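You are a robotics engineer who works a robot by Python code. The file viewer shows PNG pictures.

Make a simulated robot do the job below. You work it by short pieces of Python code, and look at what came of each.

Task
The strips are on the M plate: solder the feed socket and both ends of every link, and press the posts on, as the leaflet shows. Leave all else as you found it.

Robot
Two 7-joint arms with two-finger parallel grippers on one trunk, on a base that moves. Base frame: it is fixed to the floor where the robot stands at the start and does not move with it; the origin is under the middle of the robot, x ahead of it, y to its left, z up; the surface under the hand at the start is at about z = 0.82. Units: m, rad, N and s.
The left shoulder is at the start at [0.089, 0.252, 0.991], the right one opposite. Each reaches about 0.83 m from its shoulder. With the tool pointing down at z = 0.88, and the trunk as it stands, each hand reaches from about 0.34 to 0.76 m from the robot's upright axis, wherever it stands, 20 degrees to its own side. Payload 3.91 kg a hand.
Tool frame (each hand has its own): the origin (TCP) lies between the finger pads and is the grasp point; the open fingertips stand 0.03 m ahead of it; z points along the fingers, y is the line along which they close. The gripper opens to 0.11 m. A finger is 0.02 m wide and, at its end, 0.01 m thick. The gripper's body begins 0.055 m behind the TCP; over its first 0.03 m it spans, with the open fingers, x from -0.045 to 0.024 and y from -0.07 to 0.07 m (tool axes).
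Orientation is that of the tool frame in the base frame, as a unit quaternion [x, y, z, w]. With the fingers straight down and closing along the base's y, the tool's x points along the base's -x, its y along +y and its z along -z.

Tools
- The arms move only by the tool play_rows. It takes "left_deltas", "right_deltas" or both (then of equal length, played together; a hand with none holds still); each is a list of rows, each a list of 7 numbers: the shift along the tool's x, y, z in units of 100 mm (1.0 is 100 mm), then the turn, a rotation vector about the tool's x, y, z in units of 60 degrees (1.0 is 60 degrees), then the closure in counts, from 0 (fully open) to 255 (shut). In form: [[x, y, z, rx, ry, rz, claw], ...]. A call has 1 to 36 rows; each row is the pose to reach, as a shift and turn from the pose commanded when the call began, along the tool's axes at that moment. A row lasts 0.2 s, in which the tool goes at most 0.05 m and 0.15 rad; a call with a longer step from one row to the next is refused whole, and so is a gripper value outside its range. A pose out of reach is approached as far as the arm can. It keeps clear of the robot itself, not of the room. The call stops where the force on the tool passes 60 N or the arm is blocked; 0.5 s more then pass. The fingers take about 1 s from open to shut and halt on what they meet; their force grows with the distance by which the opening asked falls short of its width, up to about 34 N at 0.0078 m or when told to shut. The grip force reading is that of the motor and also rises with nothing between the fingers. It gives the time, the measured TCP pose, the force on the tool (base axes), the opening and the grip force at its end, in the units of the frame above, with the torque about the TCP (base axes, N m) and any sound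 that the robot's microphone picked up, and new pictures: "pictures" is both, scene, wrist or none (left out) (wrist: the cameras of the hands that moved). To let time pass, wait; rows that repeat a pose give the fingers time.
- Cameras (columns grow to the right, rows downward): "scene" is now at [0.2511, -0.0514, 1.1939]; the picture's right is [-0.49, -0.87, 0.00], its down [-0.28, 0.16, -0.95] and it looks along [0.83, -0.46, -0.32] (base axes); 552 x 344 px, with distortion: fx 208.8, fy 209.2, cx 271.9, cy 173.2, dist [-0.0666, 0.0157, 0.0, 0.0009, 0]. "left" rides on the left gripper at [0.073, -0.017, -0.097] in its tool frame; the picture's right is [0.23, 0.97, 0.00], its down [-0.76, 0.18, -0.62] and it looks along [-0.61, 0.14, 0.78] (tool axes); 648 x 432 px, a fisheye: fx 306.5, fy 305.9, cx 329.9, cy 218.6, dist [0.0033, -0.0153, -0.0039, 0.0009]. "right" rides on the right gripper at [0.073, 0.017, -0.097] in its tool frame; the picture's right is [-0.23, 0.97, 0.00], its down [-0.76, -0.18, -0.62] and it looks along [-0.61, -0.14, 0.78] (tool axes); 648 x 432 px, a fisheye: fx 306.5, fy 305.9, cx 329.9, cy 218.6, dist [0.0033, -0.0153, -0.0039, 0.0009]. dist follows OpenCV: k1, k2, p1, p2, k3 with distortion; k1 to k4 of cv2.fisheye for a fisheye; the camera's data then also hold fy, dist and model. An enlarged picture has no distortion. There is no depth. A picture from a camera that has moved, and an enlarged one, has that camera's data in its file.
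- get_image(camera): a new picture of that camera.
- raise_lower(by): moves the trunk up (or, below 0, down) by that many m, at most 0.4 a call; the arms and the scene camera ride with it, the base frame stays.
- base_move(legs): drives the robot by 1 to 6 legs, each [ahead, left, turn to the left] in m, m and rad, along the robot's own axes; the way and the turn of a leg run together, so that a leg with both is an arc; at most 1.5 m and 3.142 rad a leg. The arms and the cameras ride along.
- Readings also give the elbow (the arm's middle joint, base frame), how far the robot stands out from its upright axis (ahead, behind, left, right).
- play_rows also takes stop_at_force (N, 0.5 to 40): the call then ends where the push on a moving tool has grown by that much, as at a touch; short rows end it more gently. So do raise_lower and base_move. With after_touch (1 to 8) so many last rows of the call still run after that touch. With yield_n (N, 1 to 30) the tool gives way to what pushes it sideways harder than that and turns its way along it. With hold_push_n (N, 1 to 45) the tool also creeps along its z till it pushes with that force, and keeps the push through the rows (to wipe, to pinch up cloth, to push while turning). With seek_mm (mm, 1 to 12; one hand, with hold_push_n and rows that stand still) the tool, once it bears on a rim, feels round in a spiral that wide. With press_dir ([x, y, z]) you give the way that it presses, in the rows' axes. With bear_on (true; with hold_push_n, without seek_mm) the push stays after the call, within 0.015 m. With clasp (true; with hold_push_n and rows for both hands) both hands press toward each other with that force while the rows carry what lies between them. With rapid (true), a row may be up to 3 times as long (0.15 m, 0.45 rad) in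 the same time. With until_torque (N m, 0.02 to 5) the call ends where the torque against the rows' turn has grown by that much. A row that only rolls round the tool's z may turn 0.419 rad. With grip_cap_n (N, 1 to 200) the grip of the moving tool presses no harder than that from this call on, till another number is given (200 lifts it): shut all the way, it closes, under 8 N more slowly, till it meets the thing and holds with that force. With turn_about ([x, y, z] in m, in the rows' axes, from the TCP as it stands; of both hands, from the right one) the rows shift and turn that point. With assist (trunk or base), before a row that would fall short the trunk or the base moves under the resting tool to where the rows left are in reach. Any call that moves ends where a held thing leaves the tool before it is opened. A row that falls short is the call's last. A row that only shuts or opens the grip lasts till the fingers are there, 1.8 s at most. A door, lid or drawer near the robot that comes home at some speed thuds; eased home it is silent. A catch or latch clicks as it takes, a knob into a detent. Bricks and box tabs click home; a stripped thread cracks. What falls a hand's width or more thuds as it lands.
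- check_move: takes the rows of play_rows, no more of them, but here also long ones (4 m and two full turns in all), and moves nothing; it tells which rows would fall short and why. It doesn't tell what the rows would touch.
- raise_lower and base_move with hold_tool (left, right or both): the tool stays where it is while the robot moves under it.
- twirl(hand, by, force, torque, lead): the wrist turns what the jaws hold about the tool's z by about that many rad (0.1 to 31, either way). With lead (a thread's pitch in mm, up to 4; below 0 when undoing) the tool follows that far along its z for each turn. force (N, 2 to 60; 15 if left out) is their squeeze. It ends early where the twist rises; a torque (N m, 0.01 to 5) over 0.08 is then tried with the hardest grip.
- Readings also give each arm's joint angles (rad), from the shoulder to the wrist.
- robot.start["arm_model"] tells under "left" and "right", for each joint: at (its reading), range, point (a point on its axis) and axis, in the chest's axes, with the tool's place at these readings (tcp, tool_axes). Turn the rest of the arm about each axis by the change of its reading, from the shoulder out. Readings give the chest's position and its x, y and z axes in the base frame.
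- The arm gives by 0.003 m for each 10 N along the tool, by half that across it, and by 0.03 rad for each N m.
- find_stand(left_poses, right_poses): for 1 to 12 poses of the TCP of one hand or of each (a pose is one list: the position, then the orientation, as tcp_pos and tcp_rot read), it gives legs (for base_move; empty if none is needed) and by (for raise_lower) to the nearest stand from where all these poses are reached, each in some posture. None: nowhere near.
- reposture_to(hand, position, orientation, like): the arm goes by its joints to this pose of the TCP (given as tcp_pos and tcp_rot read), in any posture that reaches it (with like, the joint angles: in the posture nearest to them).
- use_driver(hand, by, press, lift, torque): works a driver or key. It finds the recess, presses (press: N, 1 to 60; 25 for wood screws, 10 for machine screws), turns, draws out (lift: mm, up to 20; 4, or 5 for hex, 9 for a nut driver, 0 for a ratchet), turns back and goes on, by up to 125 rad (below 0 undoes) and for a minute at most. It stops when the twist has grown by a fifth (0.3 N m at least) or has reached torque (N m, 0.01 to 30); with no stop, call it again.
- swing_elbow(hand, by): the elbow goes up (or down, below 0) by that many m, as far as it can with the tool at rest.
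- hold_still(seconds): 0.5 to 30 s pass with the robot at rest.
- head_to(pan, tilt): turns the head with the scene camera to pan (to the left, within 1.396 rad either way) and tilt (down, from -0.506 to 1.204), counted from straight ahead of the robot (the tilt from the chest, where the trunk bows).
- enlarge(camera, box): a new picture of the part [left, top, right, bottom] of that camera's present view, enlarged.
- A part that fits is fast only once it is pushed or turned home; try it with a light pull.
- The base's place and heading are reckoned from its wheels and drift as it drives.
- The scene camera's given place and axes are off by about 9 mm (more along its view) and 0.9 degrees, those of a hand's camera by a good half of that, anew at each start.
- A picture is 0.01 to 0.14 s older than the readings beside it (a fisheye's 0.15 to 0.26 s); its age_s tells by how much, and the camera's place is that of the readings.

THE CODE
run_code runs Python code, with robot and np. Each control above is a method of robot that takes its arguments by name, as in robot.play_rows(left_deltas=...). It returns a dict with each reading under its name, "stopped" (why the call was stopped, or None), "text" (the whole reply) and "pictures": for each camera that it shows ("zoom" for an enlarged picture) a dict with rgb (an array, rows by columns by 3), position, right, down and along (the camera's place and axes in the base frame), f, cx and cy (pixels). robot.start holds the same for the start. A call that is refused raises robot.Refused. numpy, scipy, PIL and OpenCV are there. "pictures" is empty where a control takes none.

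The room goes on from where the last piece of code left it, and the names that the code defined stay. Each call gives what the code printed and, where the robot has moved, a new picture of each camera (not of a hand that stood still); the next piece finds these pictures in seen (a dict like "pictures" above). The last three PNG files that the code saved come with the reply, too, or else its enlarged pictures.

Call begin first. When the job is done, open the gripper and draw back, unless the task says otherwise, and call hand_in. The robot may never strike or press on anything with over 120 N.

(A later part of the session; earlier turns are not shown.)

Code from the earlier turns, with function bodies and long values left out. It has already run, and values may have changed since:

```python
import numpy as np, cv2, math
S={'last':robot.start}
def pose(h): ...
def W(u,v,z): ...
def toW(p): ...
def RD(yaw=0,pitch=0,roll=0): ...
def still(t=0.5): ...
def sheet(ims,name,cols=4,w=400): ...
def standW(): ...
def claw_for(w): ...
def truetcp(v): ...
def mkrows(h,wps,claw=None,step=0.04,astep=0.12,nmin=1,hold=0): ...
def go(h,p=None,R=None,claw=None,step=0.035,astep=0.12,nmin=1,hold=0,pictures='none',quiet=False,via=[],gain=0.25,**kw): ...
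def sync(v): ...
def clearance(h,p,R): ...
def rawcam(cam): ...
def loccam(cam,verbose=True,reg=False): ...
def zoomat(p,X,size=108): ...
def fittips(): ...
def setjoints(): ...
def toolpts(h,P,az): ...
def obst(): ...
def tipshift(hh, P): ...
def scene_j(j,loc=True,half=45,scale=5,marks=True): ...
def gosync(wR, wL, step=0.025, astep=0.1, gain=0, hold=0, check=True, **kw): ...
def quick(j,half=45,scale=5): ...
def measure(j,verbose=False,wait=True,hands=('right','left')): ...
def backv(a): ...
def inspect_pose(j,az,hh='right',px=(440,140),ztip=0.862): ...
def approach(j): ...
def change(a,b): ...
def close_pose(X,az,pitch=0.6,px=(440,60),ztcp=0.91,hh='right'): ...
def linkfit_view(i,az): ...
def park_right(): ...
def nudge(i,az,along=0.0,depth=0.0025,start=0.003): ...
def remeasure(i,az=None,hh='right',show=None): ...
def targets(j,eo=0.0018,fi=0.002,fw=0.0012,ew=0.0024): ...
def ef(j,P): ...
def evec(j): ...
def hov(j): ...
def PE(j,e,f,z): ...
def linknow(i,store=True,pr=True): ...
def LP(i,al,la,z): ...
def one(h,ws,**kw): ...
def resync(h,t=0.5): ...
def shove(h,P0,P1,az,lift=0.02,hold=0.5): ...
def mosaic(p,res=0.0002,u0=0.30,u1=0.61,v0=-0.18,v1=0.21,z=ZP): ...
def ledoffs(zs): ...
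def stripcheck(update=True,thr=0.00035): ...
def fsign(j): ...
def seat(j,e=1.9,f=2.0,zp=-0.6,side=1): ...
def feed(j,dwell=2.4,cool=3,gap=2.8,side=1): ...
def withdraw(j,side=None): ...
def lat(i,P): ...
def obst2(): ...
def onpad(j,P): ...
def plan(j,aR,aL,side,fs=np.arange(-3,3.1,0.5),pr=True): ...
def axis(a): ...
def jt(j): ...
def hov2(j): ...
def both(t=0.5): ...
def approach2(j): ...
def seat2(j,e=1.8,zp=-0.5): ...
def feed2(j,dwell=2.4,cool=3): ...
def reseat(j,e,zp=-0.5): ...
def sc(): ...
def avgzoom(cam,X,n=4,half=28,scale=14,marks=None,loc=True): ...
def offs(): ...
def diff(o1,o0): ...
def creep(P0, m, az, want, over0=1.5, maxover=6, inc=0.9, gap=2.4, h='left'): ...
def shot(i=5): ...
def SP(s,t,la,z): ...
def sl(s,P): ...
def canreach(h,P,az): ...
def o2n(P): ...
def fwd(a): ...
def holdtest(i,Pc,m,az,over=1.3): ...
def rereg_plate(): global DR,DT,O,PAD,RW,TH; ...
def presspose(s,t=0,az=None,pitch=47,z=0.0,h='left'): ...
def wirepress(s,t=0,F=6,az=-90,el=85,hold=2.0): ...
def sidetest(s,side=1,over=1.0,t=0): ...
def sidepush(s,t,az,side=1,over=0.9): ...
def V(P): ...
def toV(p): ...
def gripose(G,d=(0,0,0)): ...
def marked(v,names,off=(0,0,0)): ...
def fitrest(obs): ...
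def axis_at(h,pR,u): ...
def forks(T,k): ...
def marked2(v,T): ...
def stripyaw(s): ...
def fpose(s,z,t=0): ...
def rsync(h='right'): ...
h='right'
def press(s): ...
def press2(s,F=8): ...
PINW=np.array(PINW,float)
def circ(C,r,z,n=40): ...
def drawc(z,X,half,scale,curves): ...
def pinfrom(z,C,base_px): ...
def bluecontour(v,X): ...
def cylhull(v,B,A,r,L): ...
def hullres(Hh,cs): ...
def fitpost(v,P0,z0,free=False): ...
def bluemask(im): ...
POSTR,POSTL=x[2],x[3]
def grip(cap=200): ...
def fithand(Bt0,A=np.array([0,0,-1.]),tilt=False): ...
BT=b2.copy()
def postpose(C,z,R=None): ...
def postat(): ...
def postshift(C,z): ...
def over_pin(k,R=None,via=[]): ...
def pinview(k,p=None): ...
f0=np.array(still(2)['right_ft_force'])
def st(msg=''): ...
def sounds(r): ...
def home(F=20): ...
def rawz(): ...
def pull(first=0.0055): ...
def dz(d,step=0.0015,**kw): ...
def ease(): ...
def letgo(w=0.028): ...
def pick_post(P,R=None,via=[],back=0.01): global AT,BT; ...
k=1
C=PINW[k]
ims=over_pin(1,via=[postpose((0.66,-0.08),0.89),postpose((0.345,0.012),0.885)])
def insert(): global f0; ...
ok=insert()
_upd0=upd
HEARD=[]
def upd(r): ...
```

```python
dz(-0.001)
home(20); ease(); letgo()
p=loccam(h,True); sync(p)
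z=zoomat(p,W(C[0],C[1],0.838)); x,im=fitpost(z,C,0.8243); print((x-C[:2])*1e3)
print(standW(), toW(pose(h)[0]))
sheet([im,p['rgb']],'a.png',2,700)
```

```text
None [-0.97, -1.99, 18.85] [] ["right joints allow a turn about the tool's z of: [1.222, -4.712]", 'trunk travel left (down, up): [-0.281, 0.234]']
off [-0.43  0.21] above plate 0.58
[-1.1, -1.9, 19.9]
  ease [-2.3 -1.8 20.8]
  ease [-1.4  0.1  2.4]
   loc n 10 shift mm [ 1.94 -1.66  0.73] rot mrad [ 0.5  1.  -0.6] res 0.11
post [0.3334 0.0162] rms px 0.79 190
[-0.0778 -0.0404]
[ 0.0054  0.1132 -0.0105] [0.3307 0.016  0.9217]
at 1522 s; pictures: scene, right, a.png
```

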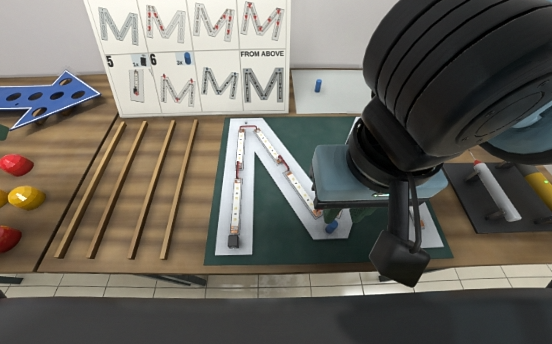

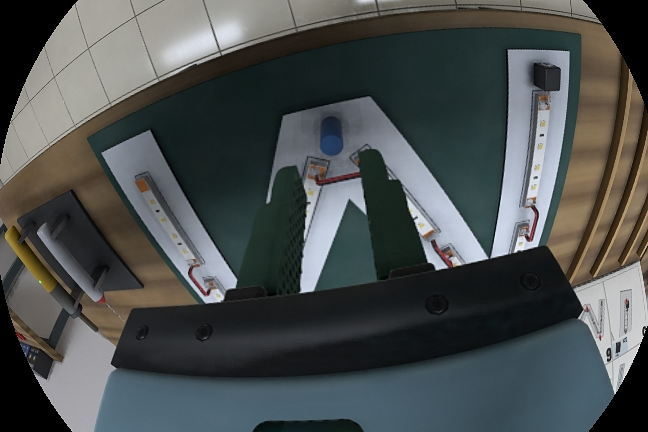

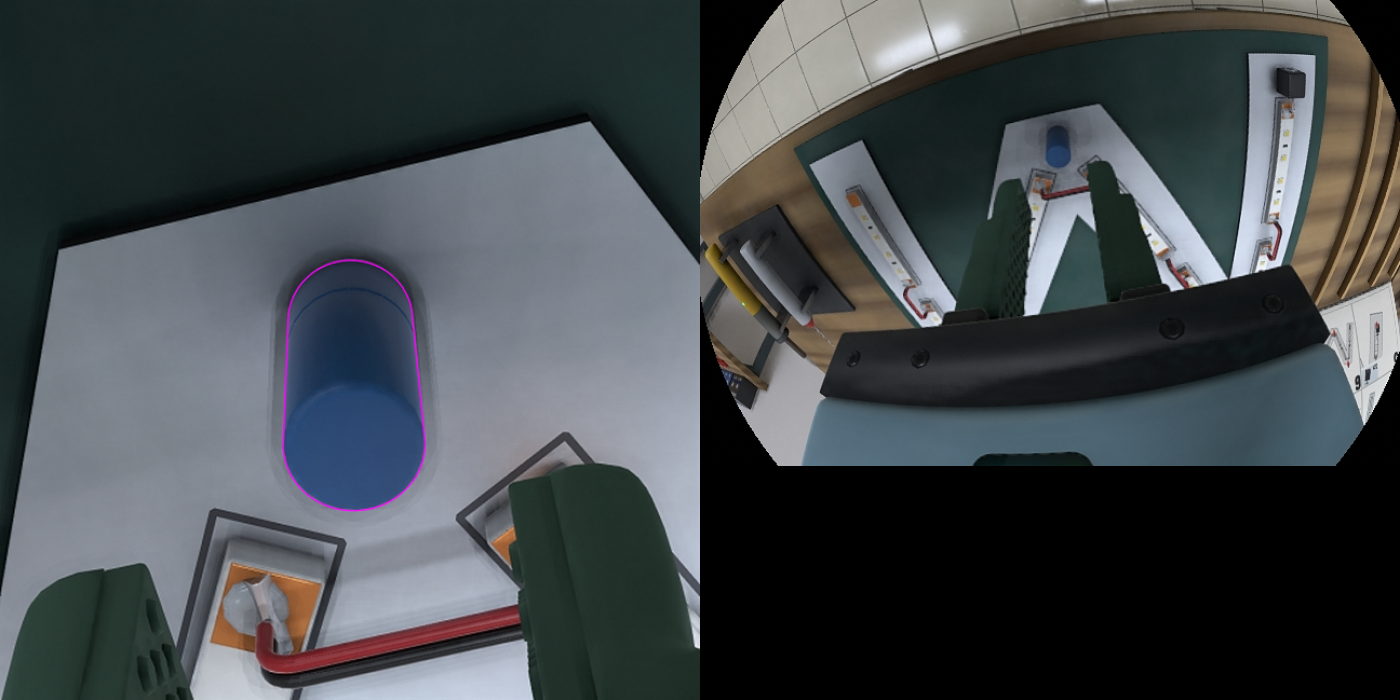

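```python
P=np.array([0.710,-0.019])
for yaw in (0,15,30,45,60,90,-30):
  for pit in (0,10,20):
    R=RD(np.radians(yaw),np.radians(pit)); off=-R.apply([0,0,0.022])
    out=[]
    for z,b in ((0.903,0.01),(0.8435,0)):
        p=W(P[0]-b,P[1],z)+off
        out.append(clearance(h,p,R))
    p0=W(PINW[0][0],PINW[0][1],0.8465)+off
    print(yaw,pit,out,clearance(h,p0,R))
```

```text
0 0 [{'maxu': np.float64(0.7665), 'leaf': np.float64(0.0107), 'minz': np.float64(0.98)}, {'maxu': np.float64(0.7765), 'leaf': np.float64(0.0107), 'minz': np.float64(0.9205)}] {'maxu': np.float64(0.6548), 'leaf': np.float64(0.0525), 'minz': np.float64(0.9235)}
0 10 [{'maxu': np.float64(0.7316), 'leaf': np.float64(0.0171), 'minz': np.float64(0.9745)}, {'maxu': np.float64(0.7416), 'leaf': np.float64(0.0108), 'minz': np.float64(0.915)}] {'maxu': np.float64(0.6199), 'leaf': np.float64(0.0701), 'minz': np.float64(0.918)}
0 20 [{'maxu': np.float64(0.7143), 'leaf': np.float64(0.0278), 'minz': np.float64(0.9631)}, {'maxu': np.float64(0.7243), 'leaf': np.float64(0.0107), 'minz': np.float64(0.9036)}] {'maxu': np.float64(0.6026), 'leaf': np.float64(0.0869), 'minz': np.float64(0.9066)}
15 0 [{'maxu': np.float64(0.7679), 'leaf': np.float64(0.0181), 'minz': np.float64(0.98)}, {'maxu': np.float64(0.7779), 'leaf': np.float64(0.0099), 'minz': np.float64(0.9205)}] {'maxu': np.float64(0.6561), 'leaf': np.float64(0.0462), 'minz': np.float64(0.9235)}
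15 10 [{'maxu': np.float64(0.7396), 'leaf': np.float64(0.0315), 'minz': np.float64(0.9745)}, {'maxu': np.float64(0.7496), 'leaf': np.float64(0.011), 'minz': np.float64(0.915)}] {'maxu': np.float64(0.6279), 'leaf': np.float64(0.0628), 'minz': np.float64(0.918)}
15 20 [{'maxu': np.float64(0.7229), 'leaf': np.float64(0.0439), 'minz': np.float64(0.9631)}, {'maxu': np.float64(0.7329), 'leaf': np.float64(0.014), 'minz': np.float64(0.9036)}] {'maxu': np.float64(0.6111), 'leaf': np.float64(0.0748), 'minz': np.float64(0.9066)}
30 0 [{'maxu': np.float64(0.7676), 'leaf': np.float64(0.0304), 'minz': np.float64(0.98)}, {'maxu': np.float64(0.7776), 'leaf': np.float64(0.0082), 'minz': np.float64(0.9205)}] {'maxu': np.float64(0.6559), 'leaf': np.float64(0.037), 'minz': np.float64(0.9235)}
30 10 [{'maxu': np.float64(0.7462), 'leaf': np.float64(0.0442), 'minz': np.float64(0.9745)}, {'maxu': np.float64(0.7562), 'leaf': np.float64(0.0159), 'minz': np.float64(0.915)}] {'maxu': np.float64(0.6345), 'leaf': np.float64(0.0488), 'minz': np.float64(0.918)}
30 20 [{'maxu': np.float64(0.734), 'leaf': np.float64(0.06), 'minz': np.float64(0.9631)}, {'maxu': np.float64(0.744), 'leaf': np.float64(0.0274), 'minz': np.float64(0.9036)}] {'maxu': np.float64(0.6223), 'leaf': np.float64(0.0596), 'minz': np.float64(0.9066)}
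45 0 [{'maxu': np.float64(0.7693), 'leaf': np.float64(0.0322), 'minz': np.float64(0.98)}, {'maxu': np.float64(0.7793), 'leaf': np.float64(0.0177), 'minz': np.float64(0.9205)}] {'maxu': np.float64(0.6575), 'leaf': np.float64(0.0276), 'minz': np.float64(0.9235)}
45 10 [{'maxu': np.float64(0.7596), 'leaf': np.float64(0.0498), 'minz': np.float64(0.9745)}, {'maxu': np.float64(0.7696), 'leaf': np.float64(0.0314), 'minz': np.float64(0.915)}] {'maxu': np.float64(0.6478), 'leaf': np.float64(0.0375), 'minz': np.float64(0.918)}
45 20 [{'maxu': np.float64(0.7496), 'leaf': np.float64(0.0673), 'minz': np.float64(0.9631)}, {'maxu': np.float64(0.7596), 'leaf': np.float64(0.0448), 'minz': np.float64(0.9036)}] {'maxu': np.float64(0.6378), 'leaf': np.float64(0.0463), 'minz': np.float64(0.9066)}
60 0 [{'maxu': np.float64(0.7757), 'leaf': np.float64(0.0392), 'minz': np.float64(0.98)}, {'maxu': np.float64(0.7857), 'leaf': np.float64(0.0246), 'minz': np.float64(0.9205)}] {'maxu': np.float64(0.6639), 'leaf': np.float64(0.0221), 'minz': np.float64(0.9235)}
60 10 [{'maxu': np.float64(0.7688), 'leaf': np.float64(0.0569), 'minz': np.float64(0.9745)}, {'maxu': np.float64(0.7788), 'leaf': np.float64(0.039), 'minz': np.float64(0.915)}] {'maxu': np.float64(0.6571), 'leaf': np.float64(0.0296), 'minz': np.float64(0.918)}
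60 20 [{'maxu': np.float64(0.7618), 'leaf': np.float64(0.0746), 'minz': np.float64(0.9631)}, {'maxu': np.float64(0.7718), 'leaf': np.float64(0.0555), 'minz': np.float64(0.9036)}] {'maxu': np.float64(0.65), 'leaf': np.float64(0.036), 'minz': np.float64(0.9066)}
90 0 [{'maxu': np.float64(0.773), 'leaf': np.float64(0.0357), 'minz': np.float64(0.98)}, {'maxu': np.float64(0.783), 'leaf': np.float64(0.0333), 'minz': np.float64(0.9205)}] {'maxu': np.float64(0.6612), 'leaf': np.float64(0.0244), 'minz': np.float64(0.9235)}
90 10 [{'maxu': np.float64(0.773), 'leaf': np.float64(0.0521), 'minz': np.float64(0.9745)}, {'maxu': np.float64(0.783), 'leaf': np.float64(0.0521), 'minz': np.float64(0.915)}] {'maxu': np.float64(0.6612), 'leaf': np.float64(0.0215), 'minz': np.float64(0.918)}
90 20 [{'maxu': np.float64(0.773), 'leaf': np.float64(0.0695), 'minz': np.float64(0.9631)}, {'maxu': np.float64(0.783), 'leaf': np.float64(0.0694), 'minz': np.float64(0.9036)}] {'maxu': np.float64(0.6612), 'leaf': np.float64(0.0175), 'minz': np.float64(0.9066)}
-30 0 [{'maxu': np.float64(0.7676), 'leaf': np.float64(0.0117), 'minz': np.float64(0.98)}, {'maxu': np.float64(0.7776), 'leaf': np.float64(0.011), 'minz': np.float64(0.9205)}] {'maxu': np.float64(0.6558), 'leaf': np.float64(0.037), 'minz': np.float64(0.9235)}
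-30 10 [{'maxu': np.float64(0.7462), 'leaf': np.float64(0.0106), 'minz': np.float64(0.9745)}, {'maxu': np.float64(0.7562), 'leaf': np.float64(0.0021), 'minz': np.float64(0.915)}] {'maxu': np.float64(0.6345), 'leaf': np.float64(0.0488), 'minz': np.float64(0.918)}
-30 20 [{'maxu': np.float64(0.734), 'leaf': np.float64(0.0102), 'minz': np.float64(0.9631)}, {'maxu': np.float64(0.744), 'leaf': np.float64(0.001), 'minz': np.float64(0.9036)}] {'maxu': np.float64(0.6223), 'leaf': np.float64(0.0596), 'minz': np.float64(0.9066)}
at 1522 s; pictures: none, as the robot has not moved
```

```python
for yaw,pit in ((60,0),(90,0),(45,10),(60,10)):
    R=RD(np.radians(yaw),np.radians(pit)); off=-R.apply([0,0,0.022])
    wps=[(W(0.5,-0.02,0.94),RD(np.radians(yaw/2),0)),(W(P[0]-0.01,P[1],0.903)+off,R),(W(P[0],P[1],0.8435)+off,R)]
    rows=mkrows(h,wps,None,0.2,0.8)
    r=robot.check_move(right_deltas=rows); print(yaw,pit,r['text'][:600])
r=still(); print(r['text'])
```

```text
60 0 every row is in reach
90 0 every row is in reach
45 10 every row is in reach
60 10 every row is in reach
t: 1522.6
left_tcp_pos: [0.7388, 0.3327, 0.9992]
left_tcp_rot: [0.132, 0.98, -0.022, 0.149]
left_ft_force: [-0.4, -0.6, 0.4]
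left_mean force: [0.03, -0.18, -0.14]
left_ft_torque: [-0.01, 0.02, -0.02]
left_opening: 0.0398
left_grasp_force: 0.0
left_joint angles: [1.913, 1.419, -0.719, 2.161, 1.665, -1.861, 0.731]
left_elbow: [0.5371, 0.5687, 1.0237]
right_tcp_pos: [0.5148, -0.1281, 0.9217]
right_tcp_rot: [0.135, 0.991, 0.0, 0.003]
right_ft_force: [0.9, -0.1, 0.2]
right_mean force: [-0.02, 0.0, 0.2]
right_ft_torque: [-0.01, 0.02, 0.0]
right_opening: 0.0276
right_grasp_force: 0.0
right_joint angles: [2.32, 0.536, -1.361, 2.347, 1.855, -1.684, 1.831]
right_elbow: [0.4835, -0.4295, 1.0675]
trunk travel left (down, up): [-0.281, 0.234]
robot x, y, heading: [0.2268, 0.0516, -0.278]
stands out: [0.45, 0.318, 0.65, 0.463]
chest position: [0.2911, 0.0364, 1.0318]
chest axes: [[0.7909, -0.2257, -0.5688], [0.2744, 0.9616, 0.0], [0.5469, -0.1561, 0.8225]]
head pan, tilt: [0.0, 1.0]
at 1523 s; pictures: scene
```

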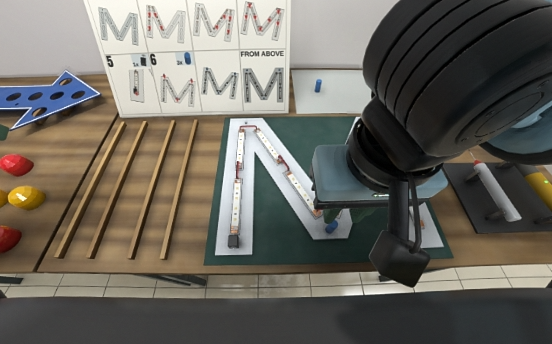

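```python
R3=RD(np.radians(70),0); off=-R3.apply([0,0,0.022])
go(h,W(P[0]-0.012,P[1],0.905)+off,R3,claw=claw_for(0.028),via=[(W(0.40,-0.01,0.945),RD(np.radians(20),0)),(W(0.58,-0.03,0.94),RD(np.radians(60),0))],quiet=False); still()
p=rawcam(h); z=zoomat(p,W(P[0],P[1],0.836)); x,im0=fitpost(z,P,0.8213)
print(toW(truetcp(p)[0]), clearance(h,*truetcp(p)))
sheet([im0,p['rgb']],'a.png',2,700)
```

```text
right t 1525.6 W [ 0.6979 -0.0184  0.9255] ypr [ 1.216 -0.001  0.003] F [0.4, 0.4, 0.9] open 0.0276 gf 0.0 
post [ 0.7114 -0.0168] rms px 0.51 180
[ 0.6988 -0.0166  0.9257] {'maxu': np.float64(0.7761), 'leaf': np.float64(0.0395), 'minz': np.float64(0.9806)}
at 1526 s; pictures: scene, right, a.png
```

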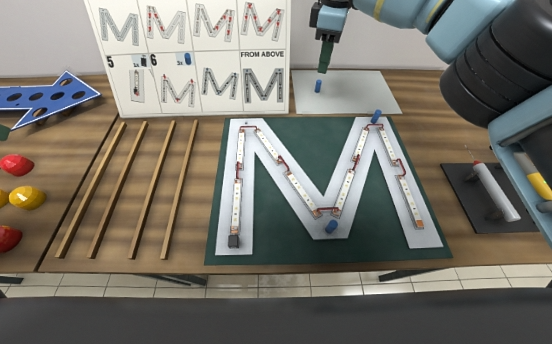

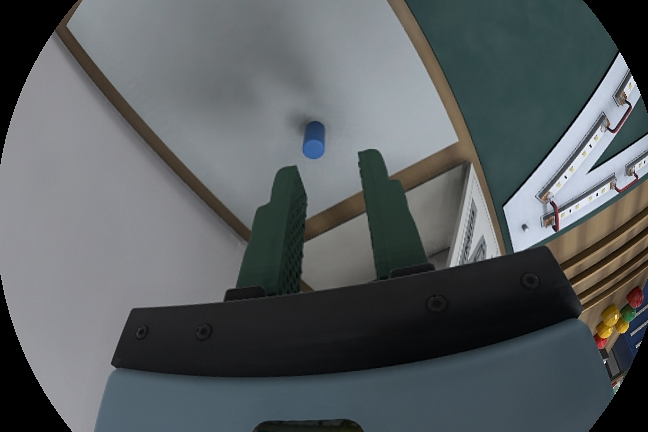

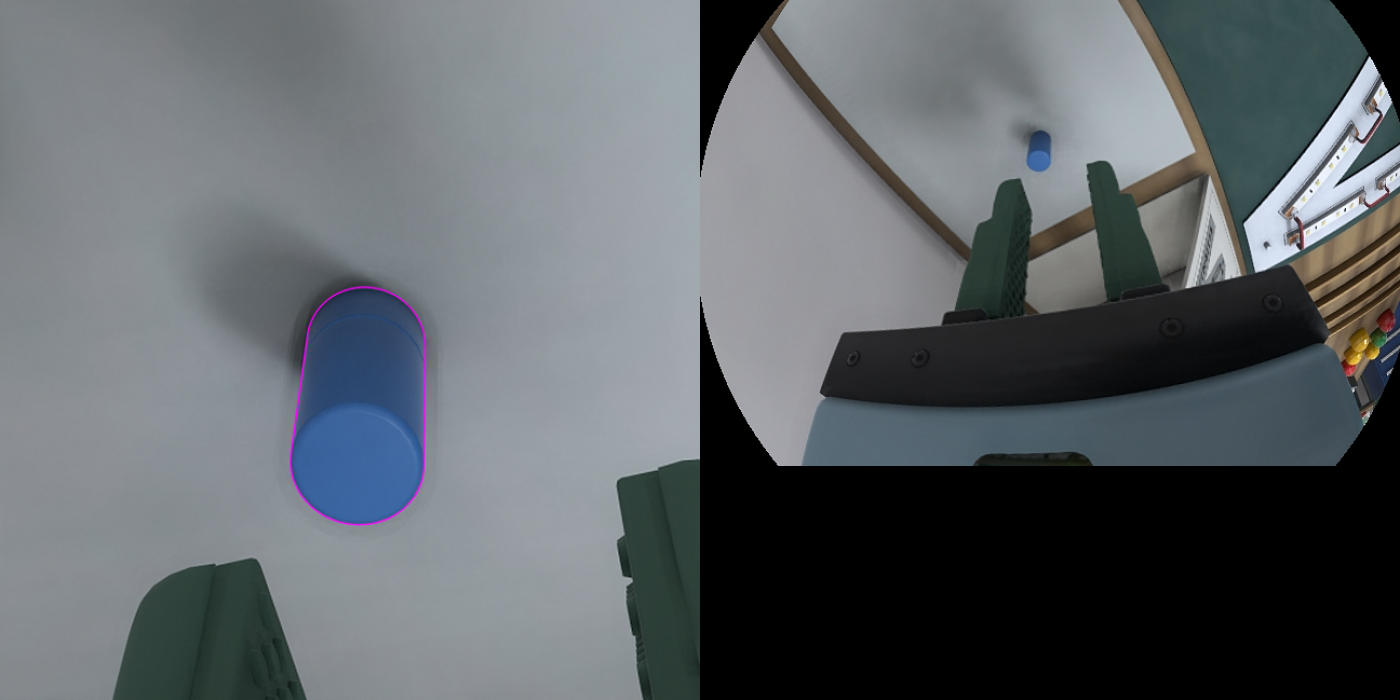

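```python
pick_post(x,R3,back=0.008)
print(BT*1e3, AT, toW(pose(h)[0]))
```

```text
post [ 0.7102 -0.0176] rms px 0.68 183
post [ 0.7101 -0.0171] rms px 0.59 183
post [ 0.7106 -0.0192] rms px 2.54 231
before grip [ 0.3 -0.  44.2] [ 0.     0.001 -1.   ]
opening 0.0125 30.4
in hand [ 0.29 -0.15] z 44.2 rms 1.98 101
[ 0.2885 -0.1524 44.1843] [ 0.0001  0.0005 -1.    ] [ 0.7099 -0.0171  0.9156]
at 1535 s; pictures: scene, right, a.png
```

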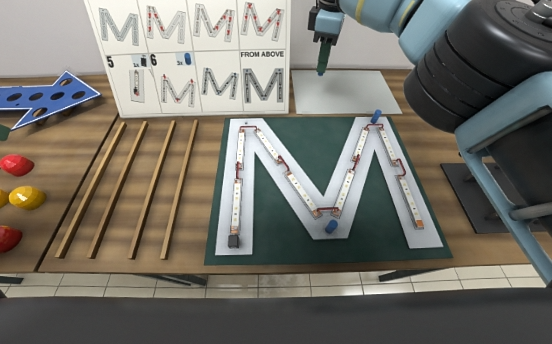

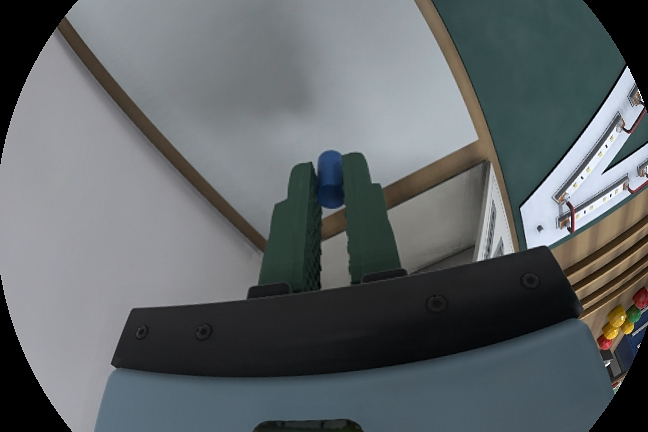

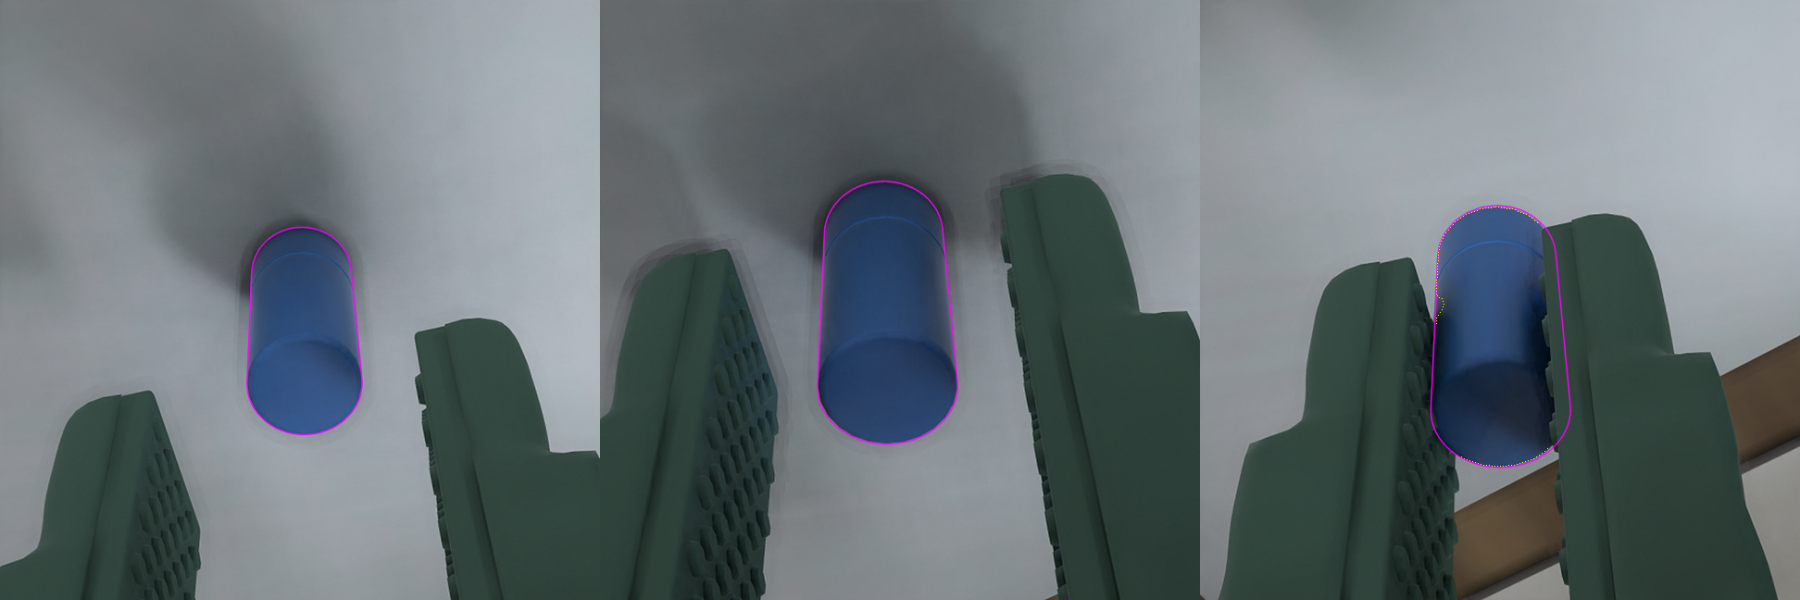

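```python
k=0; C=PINW[0]
via=[postpose((0.60,-0.02),0.885,R3),postpose((0.54,0.03),0.885,RD(np.radians(20),0)),postpose((0.555,0.15),0.882,RD(0,0))]
for v in via: print(clearance(h,*v))
rows=mkrows(h,via+[postpose(C,0.862)],None,0.2,0.8); print(robot.check_move(right_deltas=rows)['text'][:300])
go(h,*via[-1],via=via[:-1]); still(); p=loccam(h,True); sync(p)
z=zoomat(p,W(C[0],C[1],0.83)); 
a=drawc(z,W(C[0],C[1],0.83),110,3,[(circ(C,0.003,0.8243),(255,0,255)),(circ(C,0.002,0.8329),(0,255,255))])
sheet([a,p['rgb']],'a.png',2,700)
```

```text
{'maxu': np.float64(0.6771), 'leaf': np.float64(0.0895), 'minz': np.float64(0.9842)}
{'maxu': np.float64(0.6075), 'leaf': np.float64(0.1274), 'minz': np.float64(0.9842)}
{'maxu': np.float64(0.6218), 'leaf': np.float64(0.1109), 'minz': np.float64(0.9812)}
every row is in reach
right t 1539.2 W [0.5543 0.1497 0.9265] ypr [ 0.007 -0.001 -0.004] F [0.0, 0.1, 0.1] open 0.0125 gf 30.1 
   loc n 32 shift mm [-0.63 -1.18  0.04] rot mrad [0.  1.6 2. ] res 0.17
at 1540 s; pictures: scene, right, a.png
```

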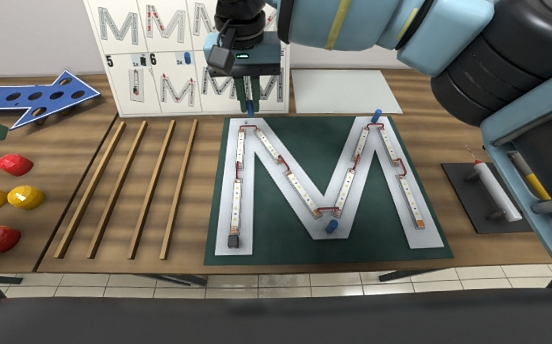

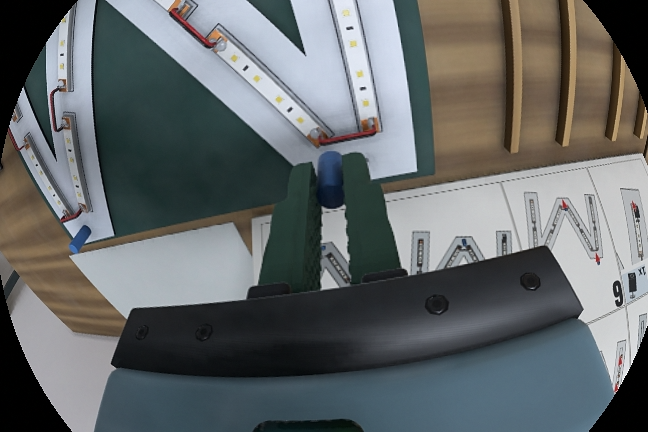

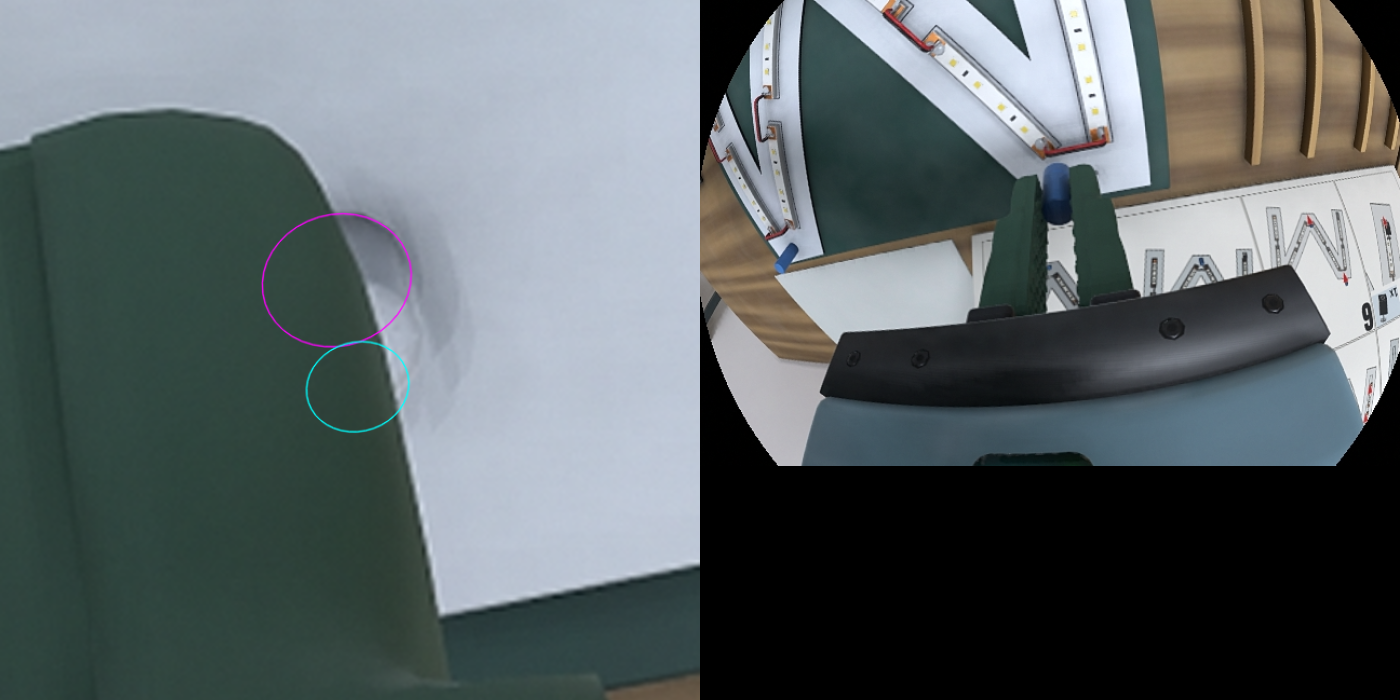

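```python
go(h,*postpose(C,0.872),quiet=True); still(); p=loccam(h,True); sync(p)
z=zoomat(p,W(C[0],C[1],0.83)); 
a0=drawc(z,W(C[0],C[1],0.83),110,3,[(circ(C,0.003,0.8243),(255,0,255)),(circ(C,0.002,0.8329),(0,255,255))])
ims=over_pin(0)
sheet([a0]+ims,'a.png',3,600)
```

```text
loc n 31 shift mm [-0.72 -1.8   1.04] rot mrad [2.7 0.8 0.1] res 0.18
[ 0.02  0.1  29.2 ]
[-0.67 -1.14  8.93]
   loc n 6 shift mm [-1.02 -0.98  2.14] rot mrad [-0.5  0.   1. ] res 0.05
[0.43 0.15 1.23] tilt mrad [4.9 5.4]
at 1545 s; pictures: scene, right, a.png
```

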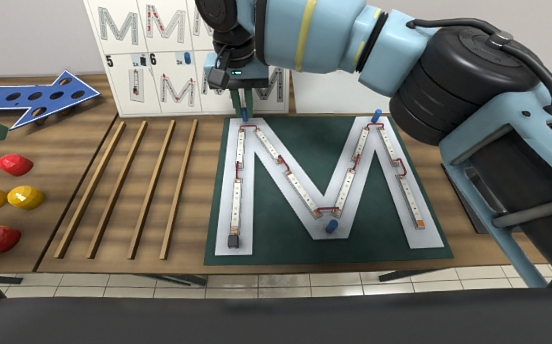

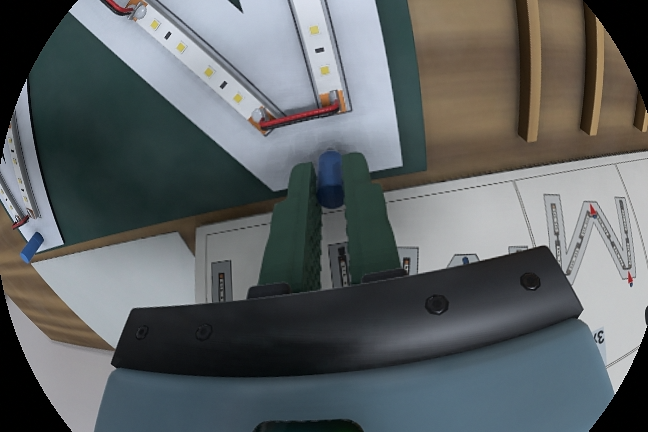

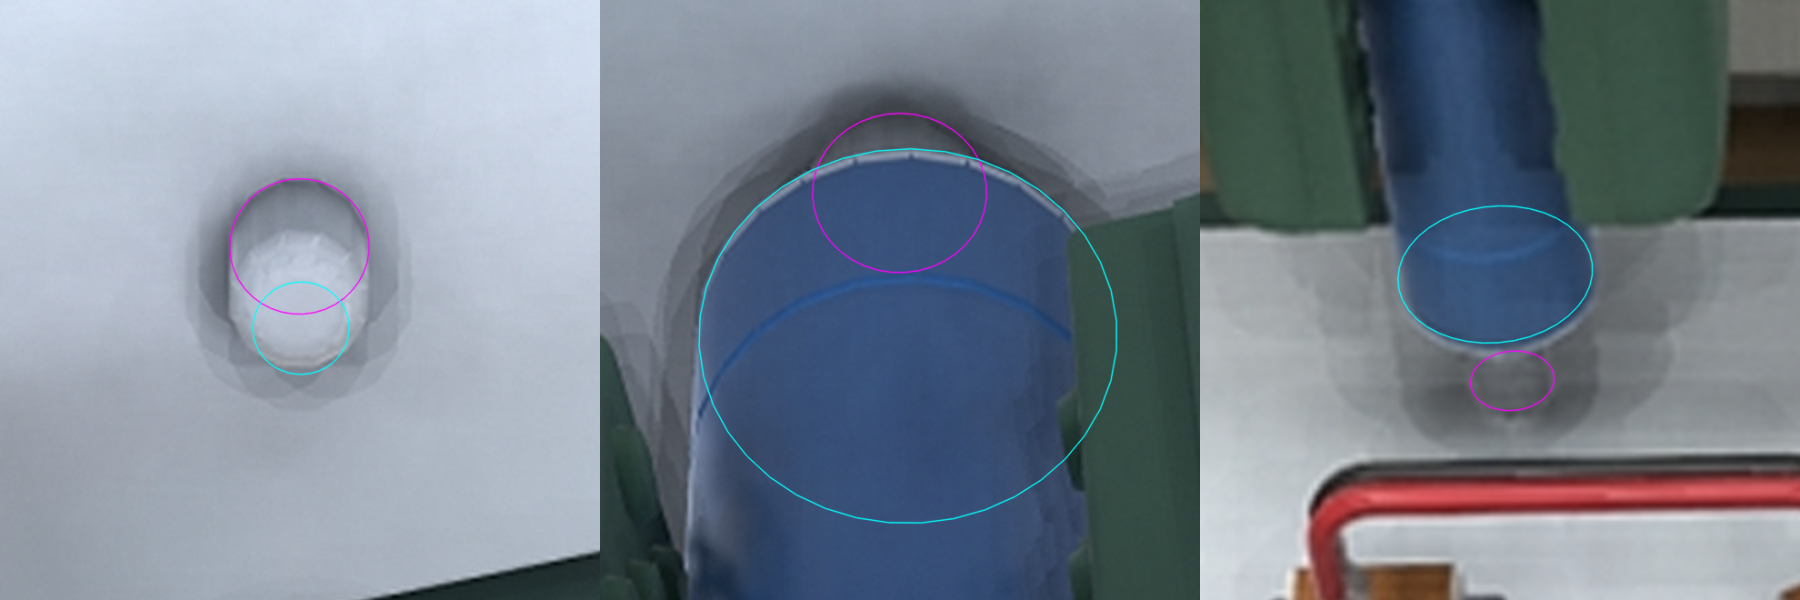

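```python
ok=insert(); print(ok, HEARD[-3:])
sheet(pinview(0),'a.png',2,600)
```

```text
off [-0.28  0.22] above plate 6.77 cmd 6.20 F [-0.6  0.  -0.2]
   ## t 1551.7 heard: snap
   >> heard: snap
 off [-0.75  0.07] above plate 0.77 cmd 0.20 F [-2.7 -0.7  1.7]
True [(1551.7, 'heard: snap')]
at 1553 s; pictures: scene, right, a.png
```

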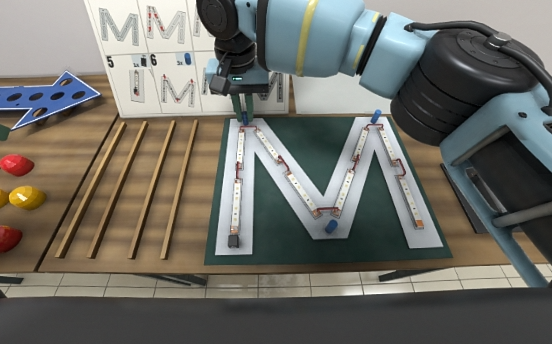

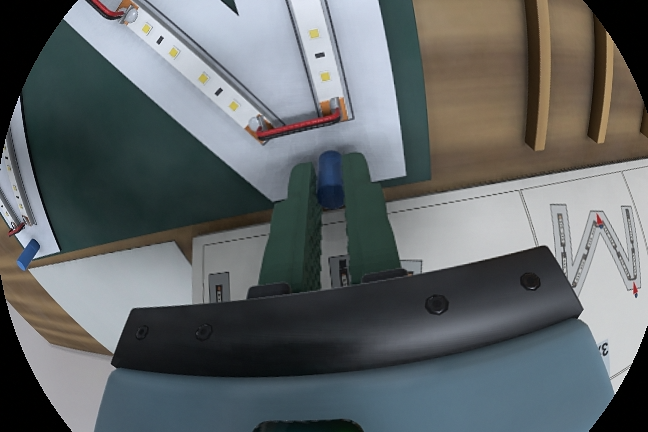

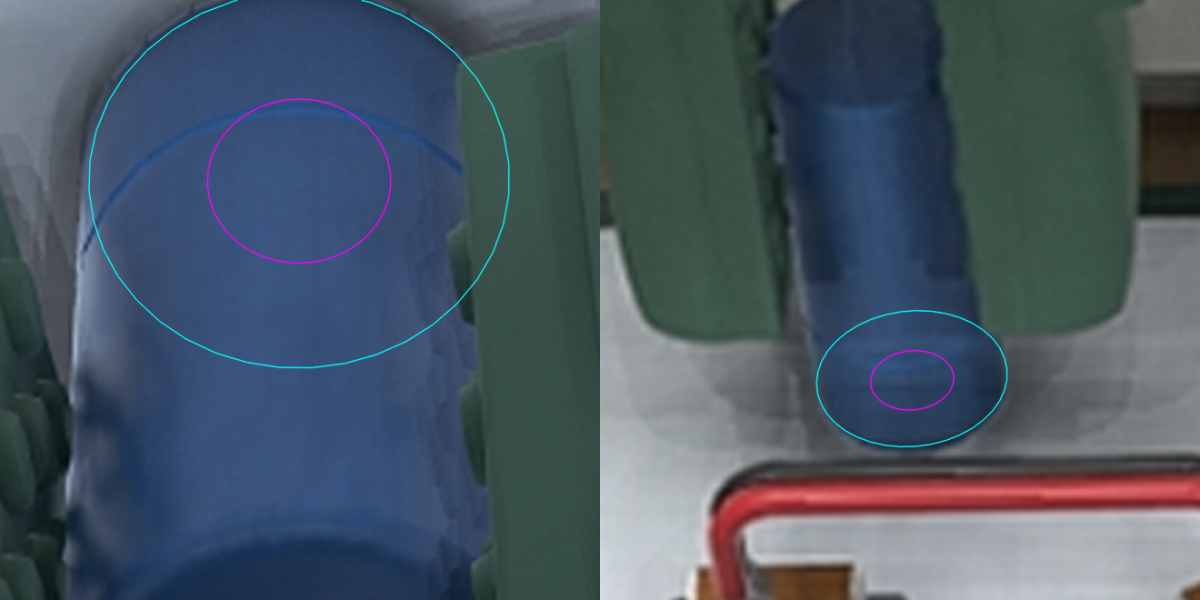

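```python
home(20); ease(); pull(0.001)
```

```text
None [-3.21, -0.97, 18.48] [] ["right joints allow a turn about the tool's z of: [1.92, -4.014]", 'trunk travel left (down, up): [-0.281, 0.234]']
off [-0.76  0.11] above plate 0.89
[-2.8, -1.2, 21.1]
  ease [-3.9 -1.  21.4]
  ease [-2.9 -0.5  7.7]
  ease [ 0.  -0.1  2.2]
hand rose 0.00 post above plate 0.98 F [-1.2 -0.6 -0.6] T [0.0, -0.05, 0.0]
hand rose 0.20 post above plate 1.07 F [-0.7 -0.7 -2.3] T [0.06, -0.09, -0.04]
at 1569 s; pictures: scene, 6999_zoom.png, 7003_zoom.png, 7004_zoom.png
```

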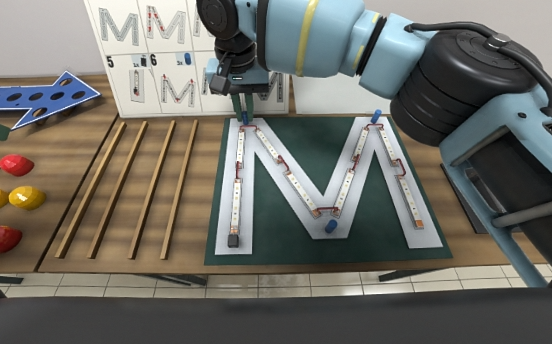

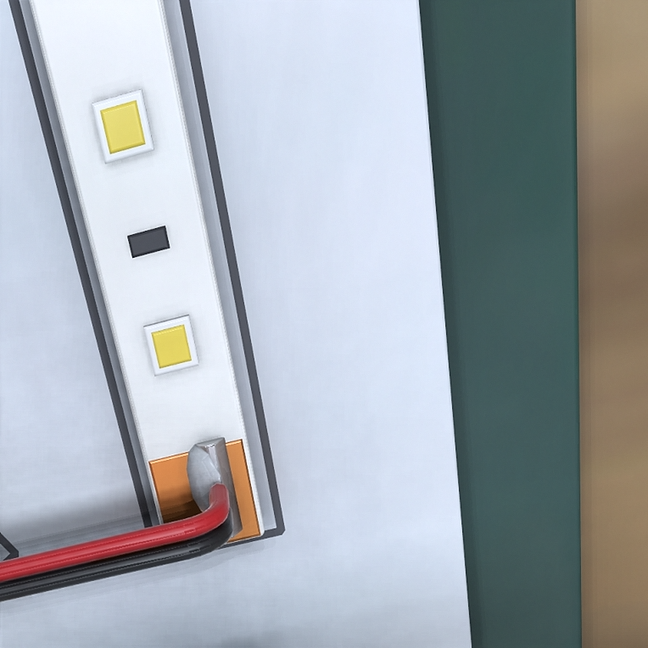

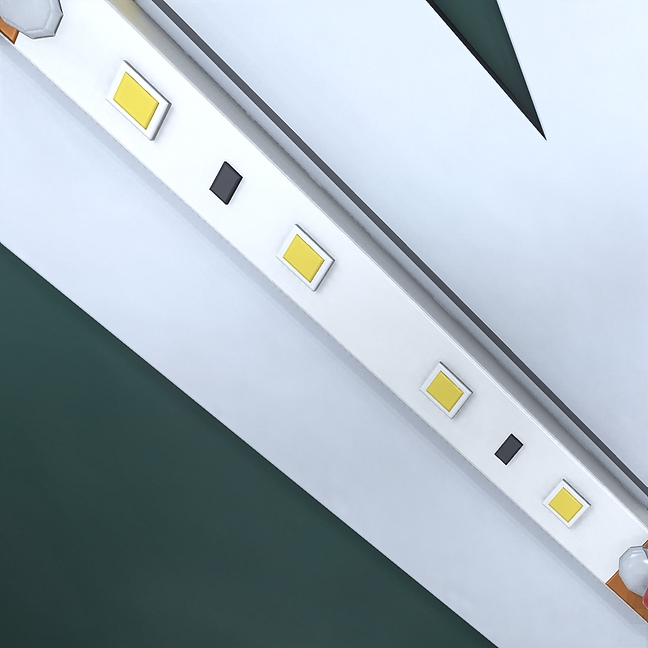

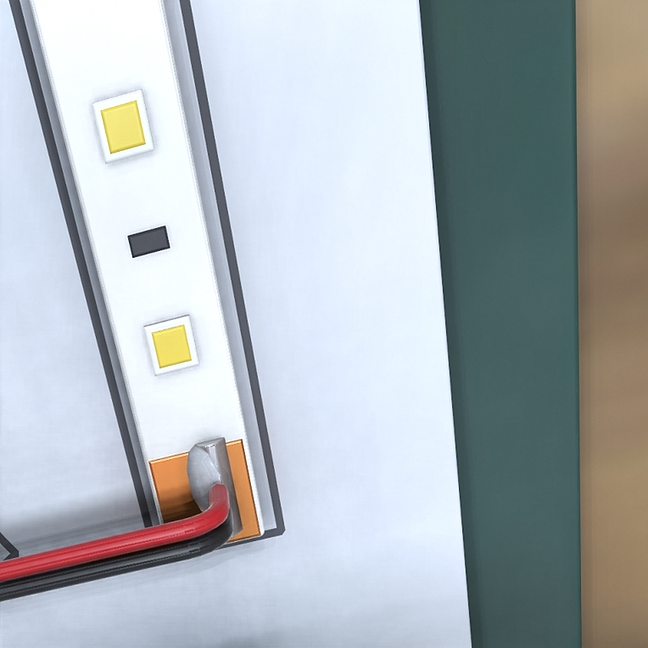

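```python
dz(-0.001); print(still(1)['right_ft_force']); letgo()
p=loccam(h,True); sync(p)
z=zoomat(p,W(C[0],C[1],0.838)); x,im=fitpost(z,C,0.8243); print((x-C[:2])*1e3); fitpost(z,C,0.8243,True)
ps=loccam('scene',True)
ims=[im]
for kk in range(3):
    X=W(PINW[kk][0],PINW[kk][1],0.836); zs=zoomat(ps,X); ims.append(drawc(zs,X,80,4,[(circ(PINW[kk],POSTR,0.8243),(255,0,255))]))
sheet(ims,'a.png',2,640)
```

```text
[-0.8, 0.1, -0.9]
   loc n 35 shift mm [-1.55 -2.74  0.15] rot mrad [3.4 0.4 1.8] res 0.23
post [0.5883 0.1672] rms px 0.78 174
[ 0.0673 -0.1118]
post [0.5882 0.1672 0.0069 0.0311] rms px 0.7 174
   loc n 36 shift mm [-1.33 -2.39 -0.14] rot mrad [-0.  -2.1  2.6] res 0.19
at 1575 s; pictures: scene, right, a.png
```

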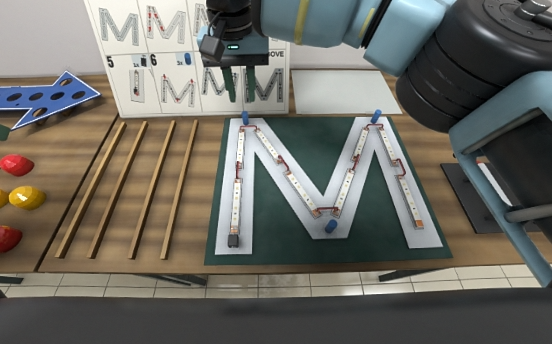

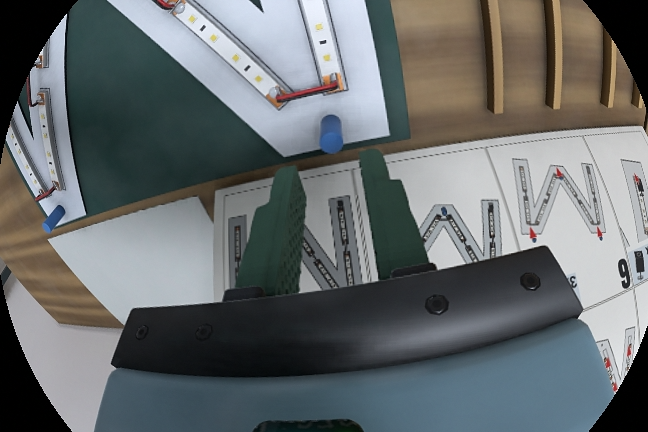

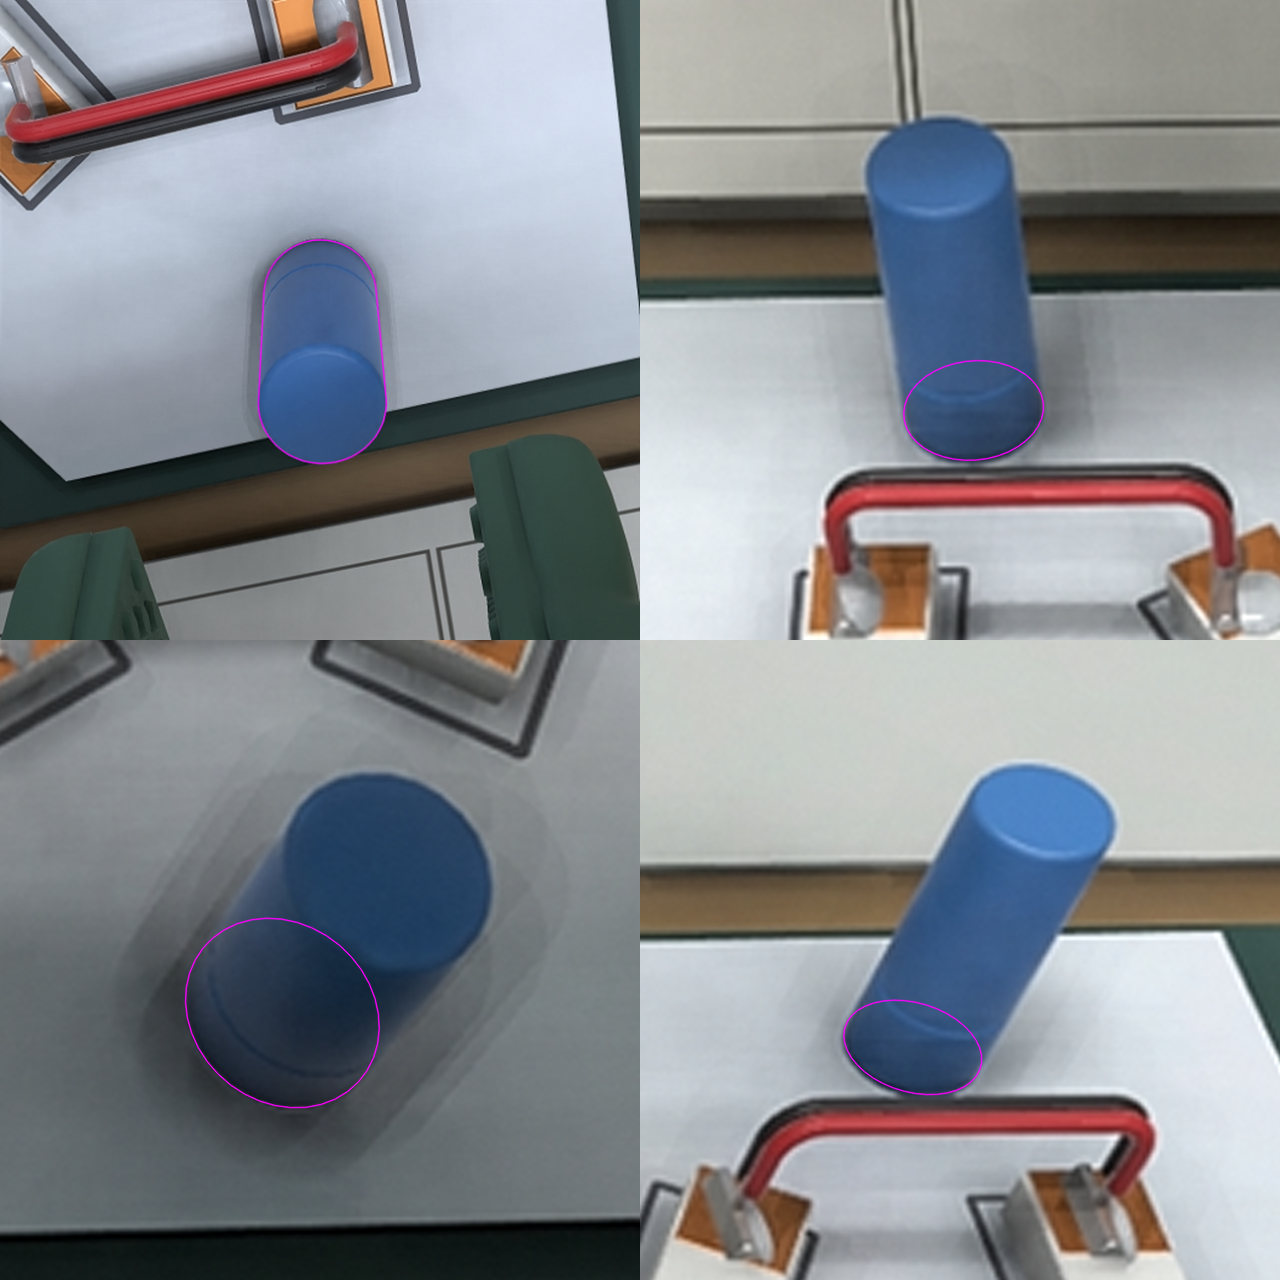

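```python
go(h,W(0.42,-0.28,1.02),RD(0,0),via=[(W(0.50,0.10,0.97),RD(0,0)),(W(0.45,-0.10,1.0),RD(0,0))],claw=claw_for(0.04)); still()
p=robot.get_image(camera='scene')['pictures']['scene']
from PIL import Image
Image.fromarray(p['rgb']).resize((1380,860),Image.LANCZOS).save('s.png')
z=robot.enlarge(camera='scene',box=[85,0,300,120])['pictures']['zoom']; Image.fromarray(z['rgb']).resize((z['rgb'].shape[1]*2,z['rgb'].shape[0]*2),Image.LANCZOS).save('l.png')
z=robot.enlarge(camera='scene',box=[195,95,465,275])['pictures']['zoom']; Image.fromarray(z['rgb']).resize((z['rgb'].shape[1]*2,z['rgb'].shape[0]*2),Image.LANCZOS).save('m.png')
```

```text
right t 1578.2 W [ 0.4206 -0.2782  1.0205] ypr [-0.003 -0.002 -0.   ] F [0.7, 0.8, -0.1] open 0.0404 gf 0.2
at 1579 s; pictures: scene, right, s.png, l.png, m.png
```

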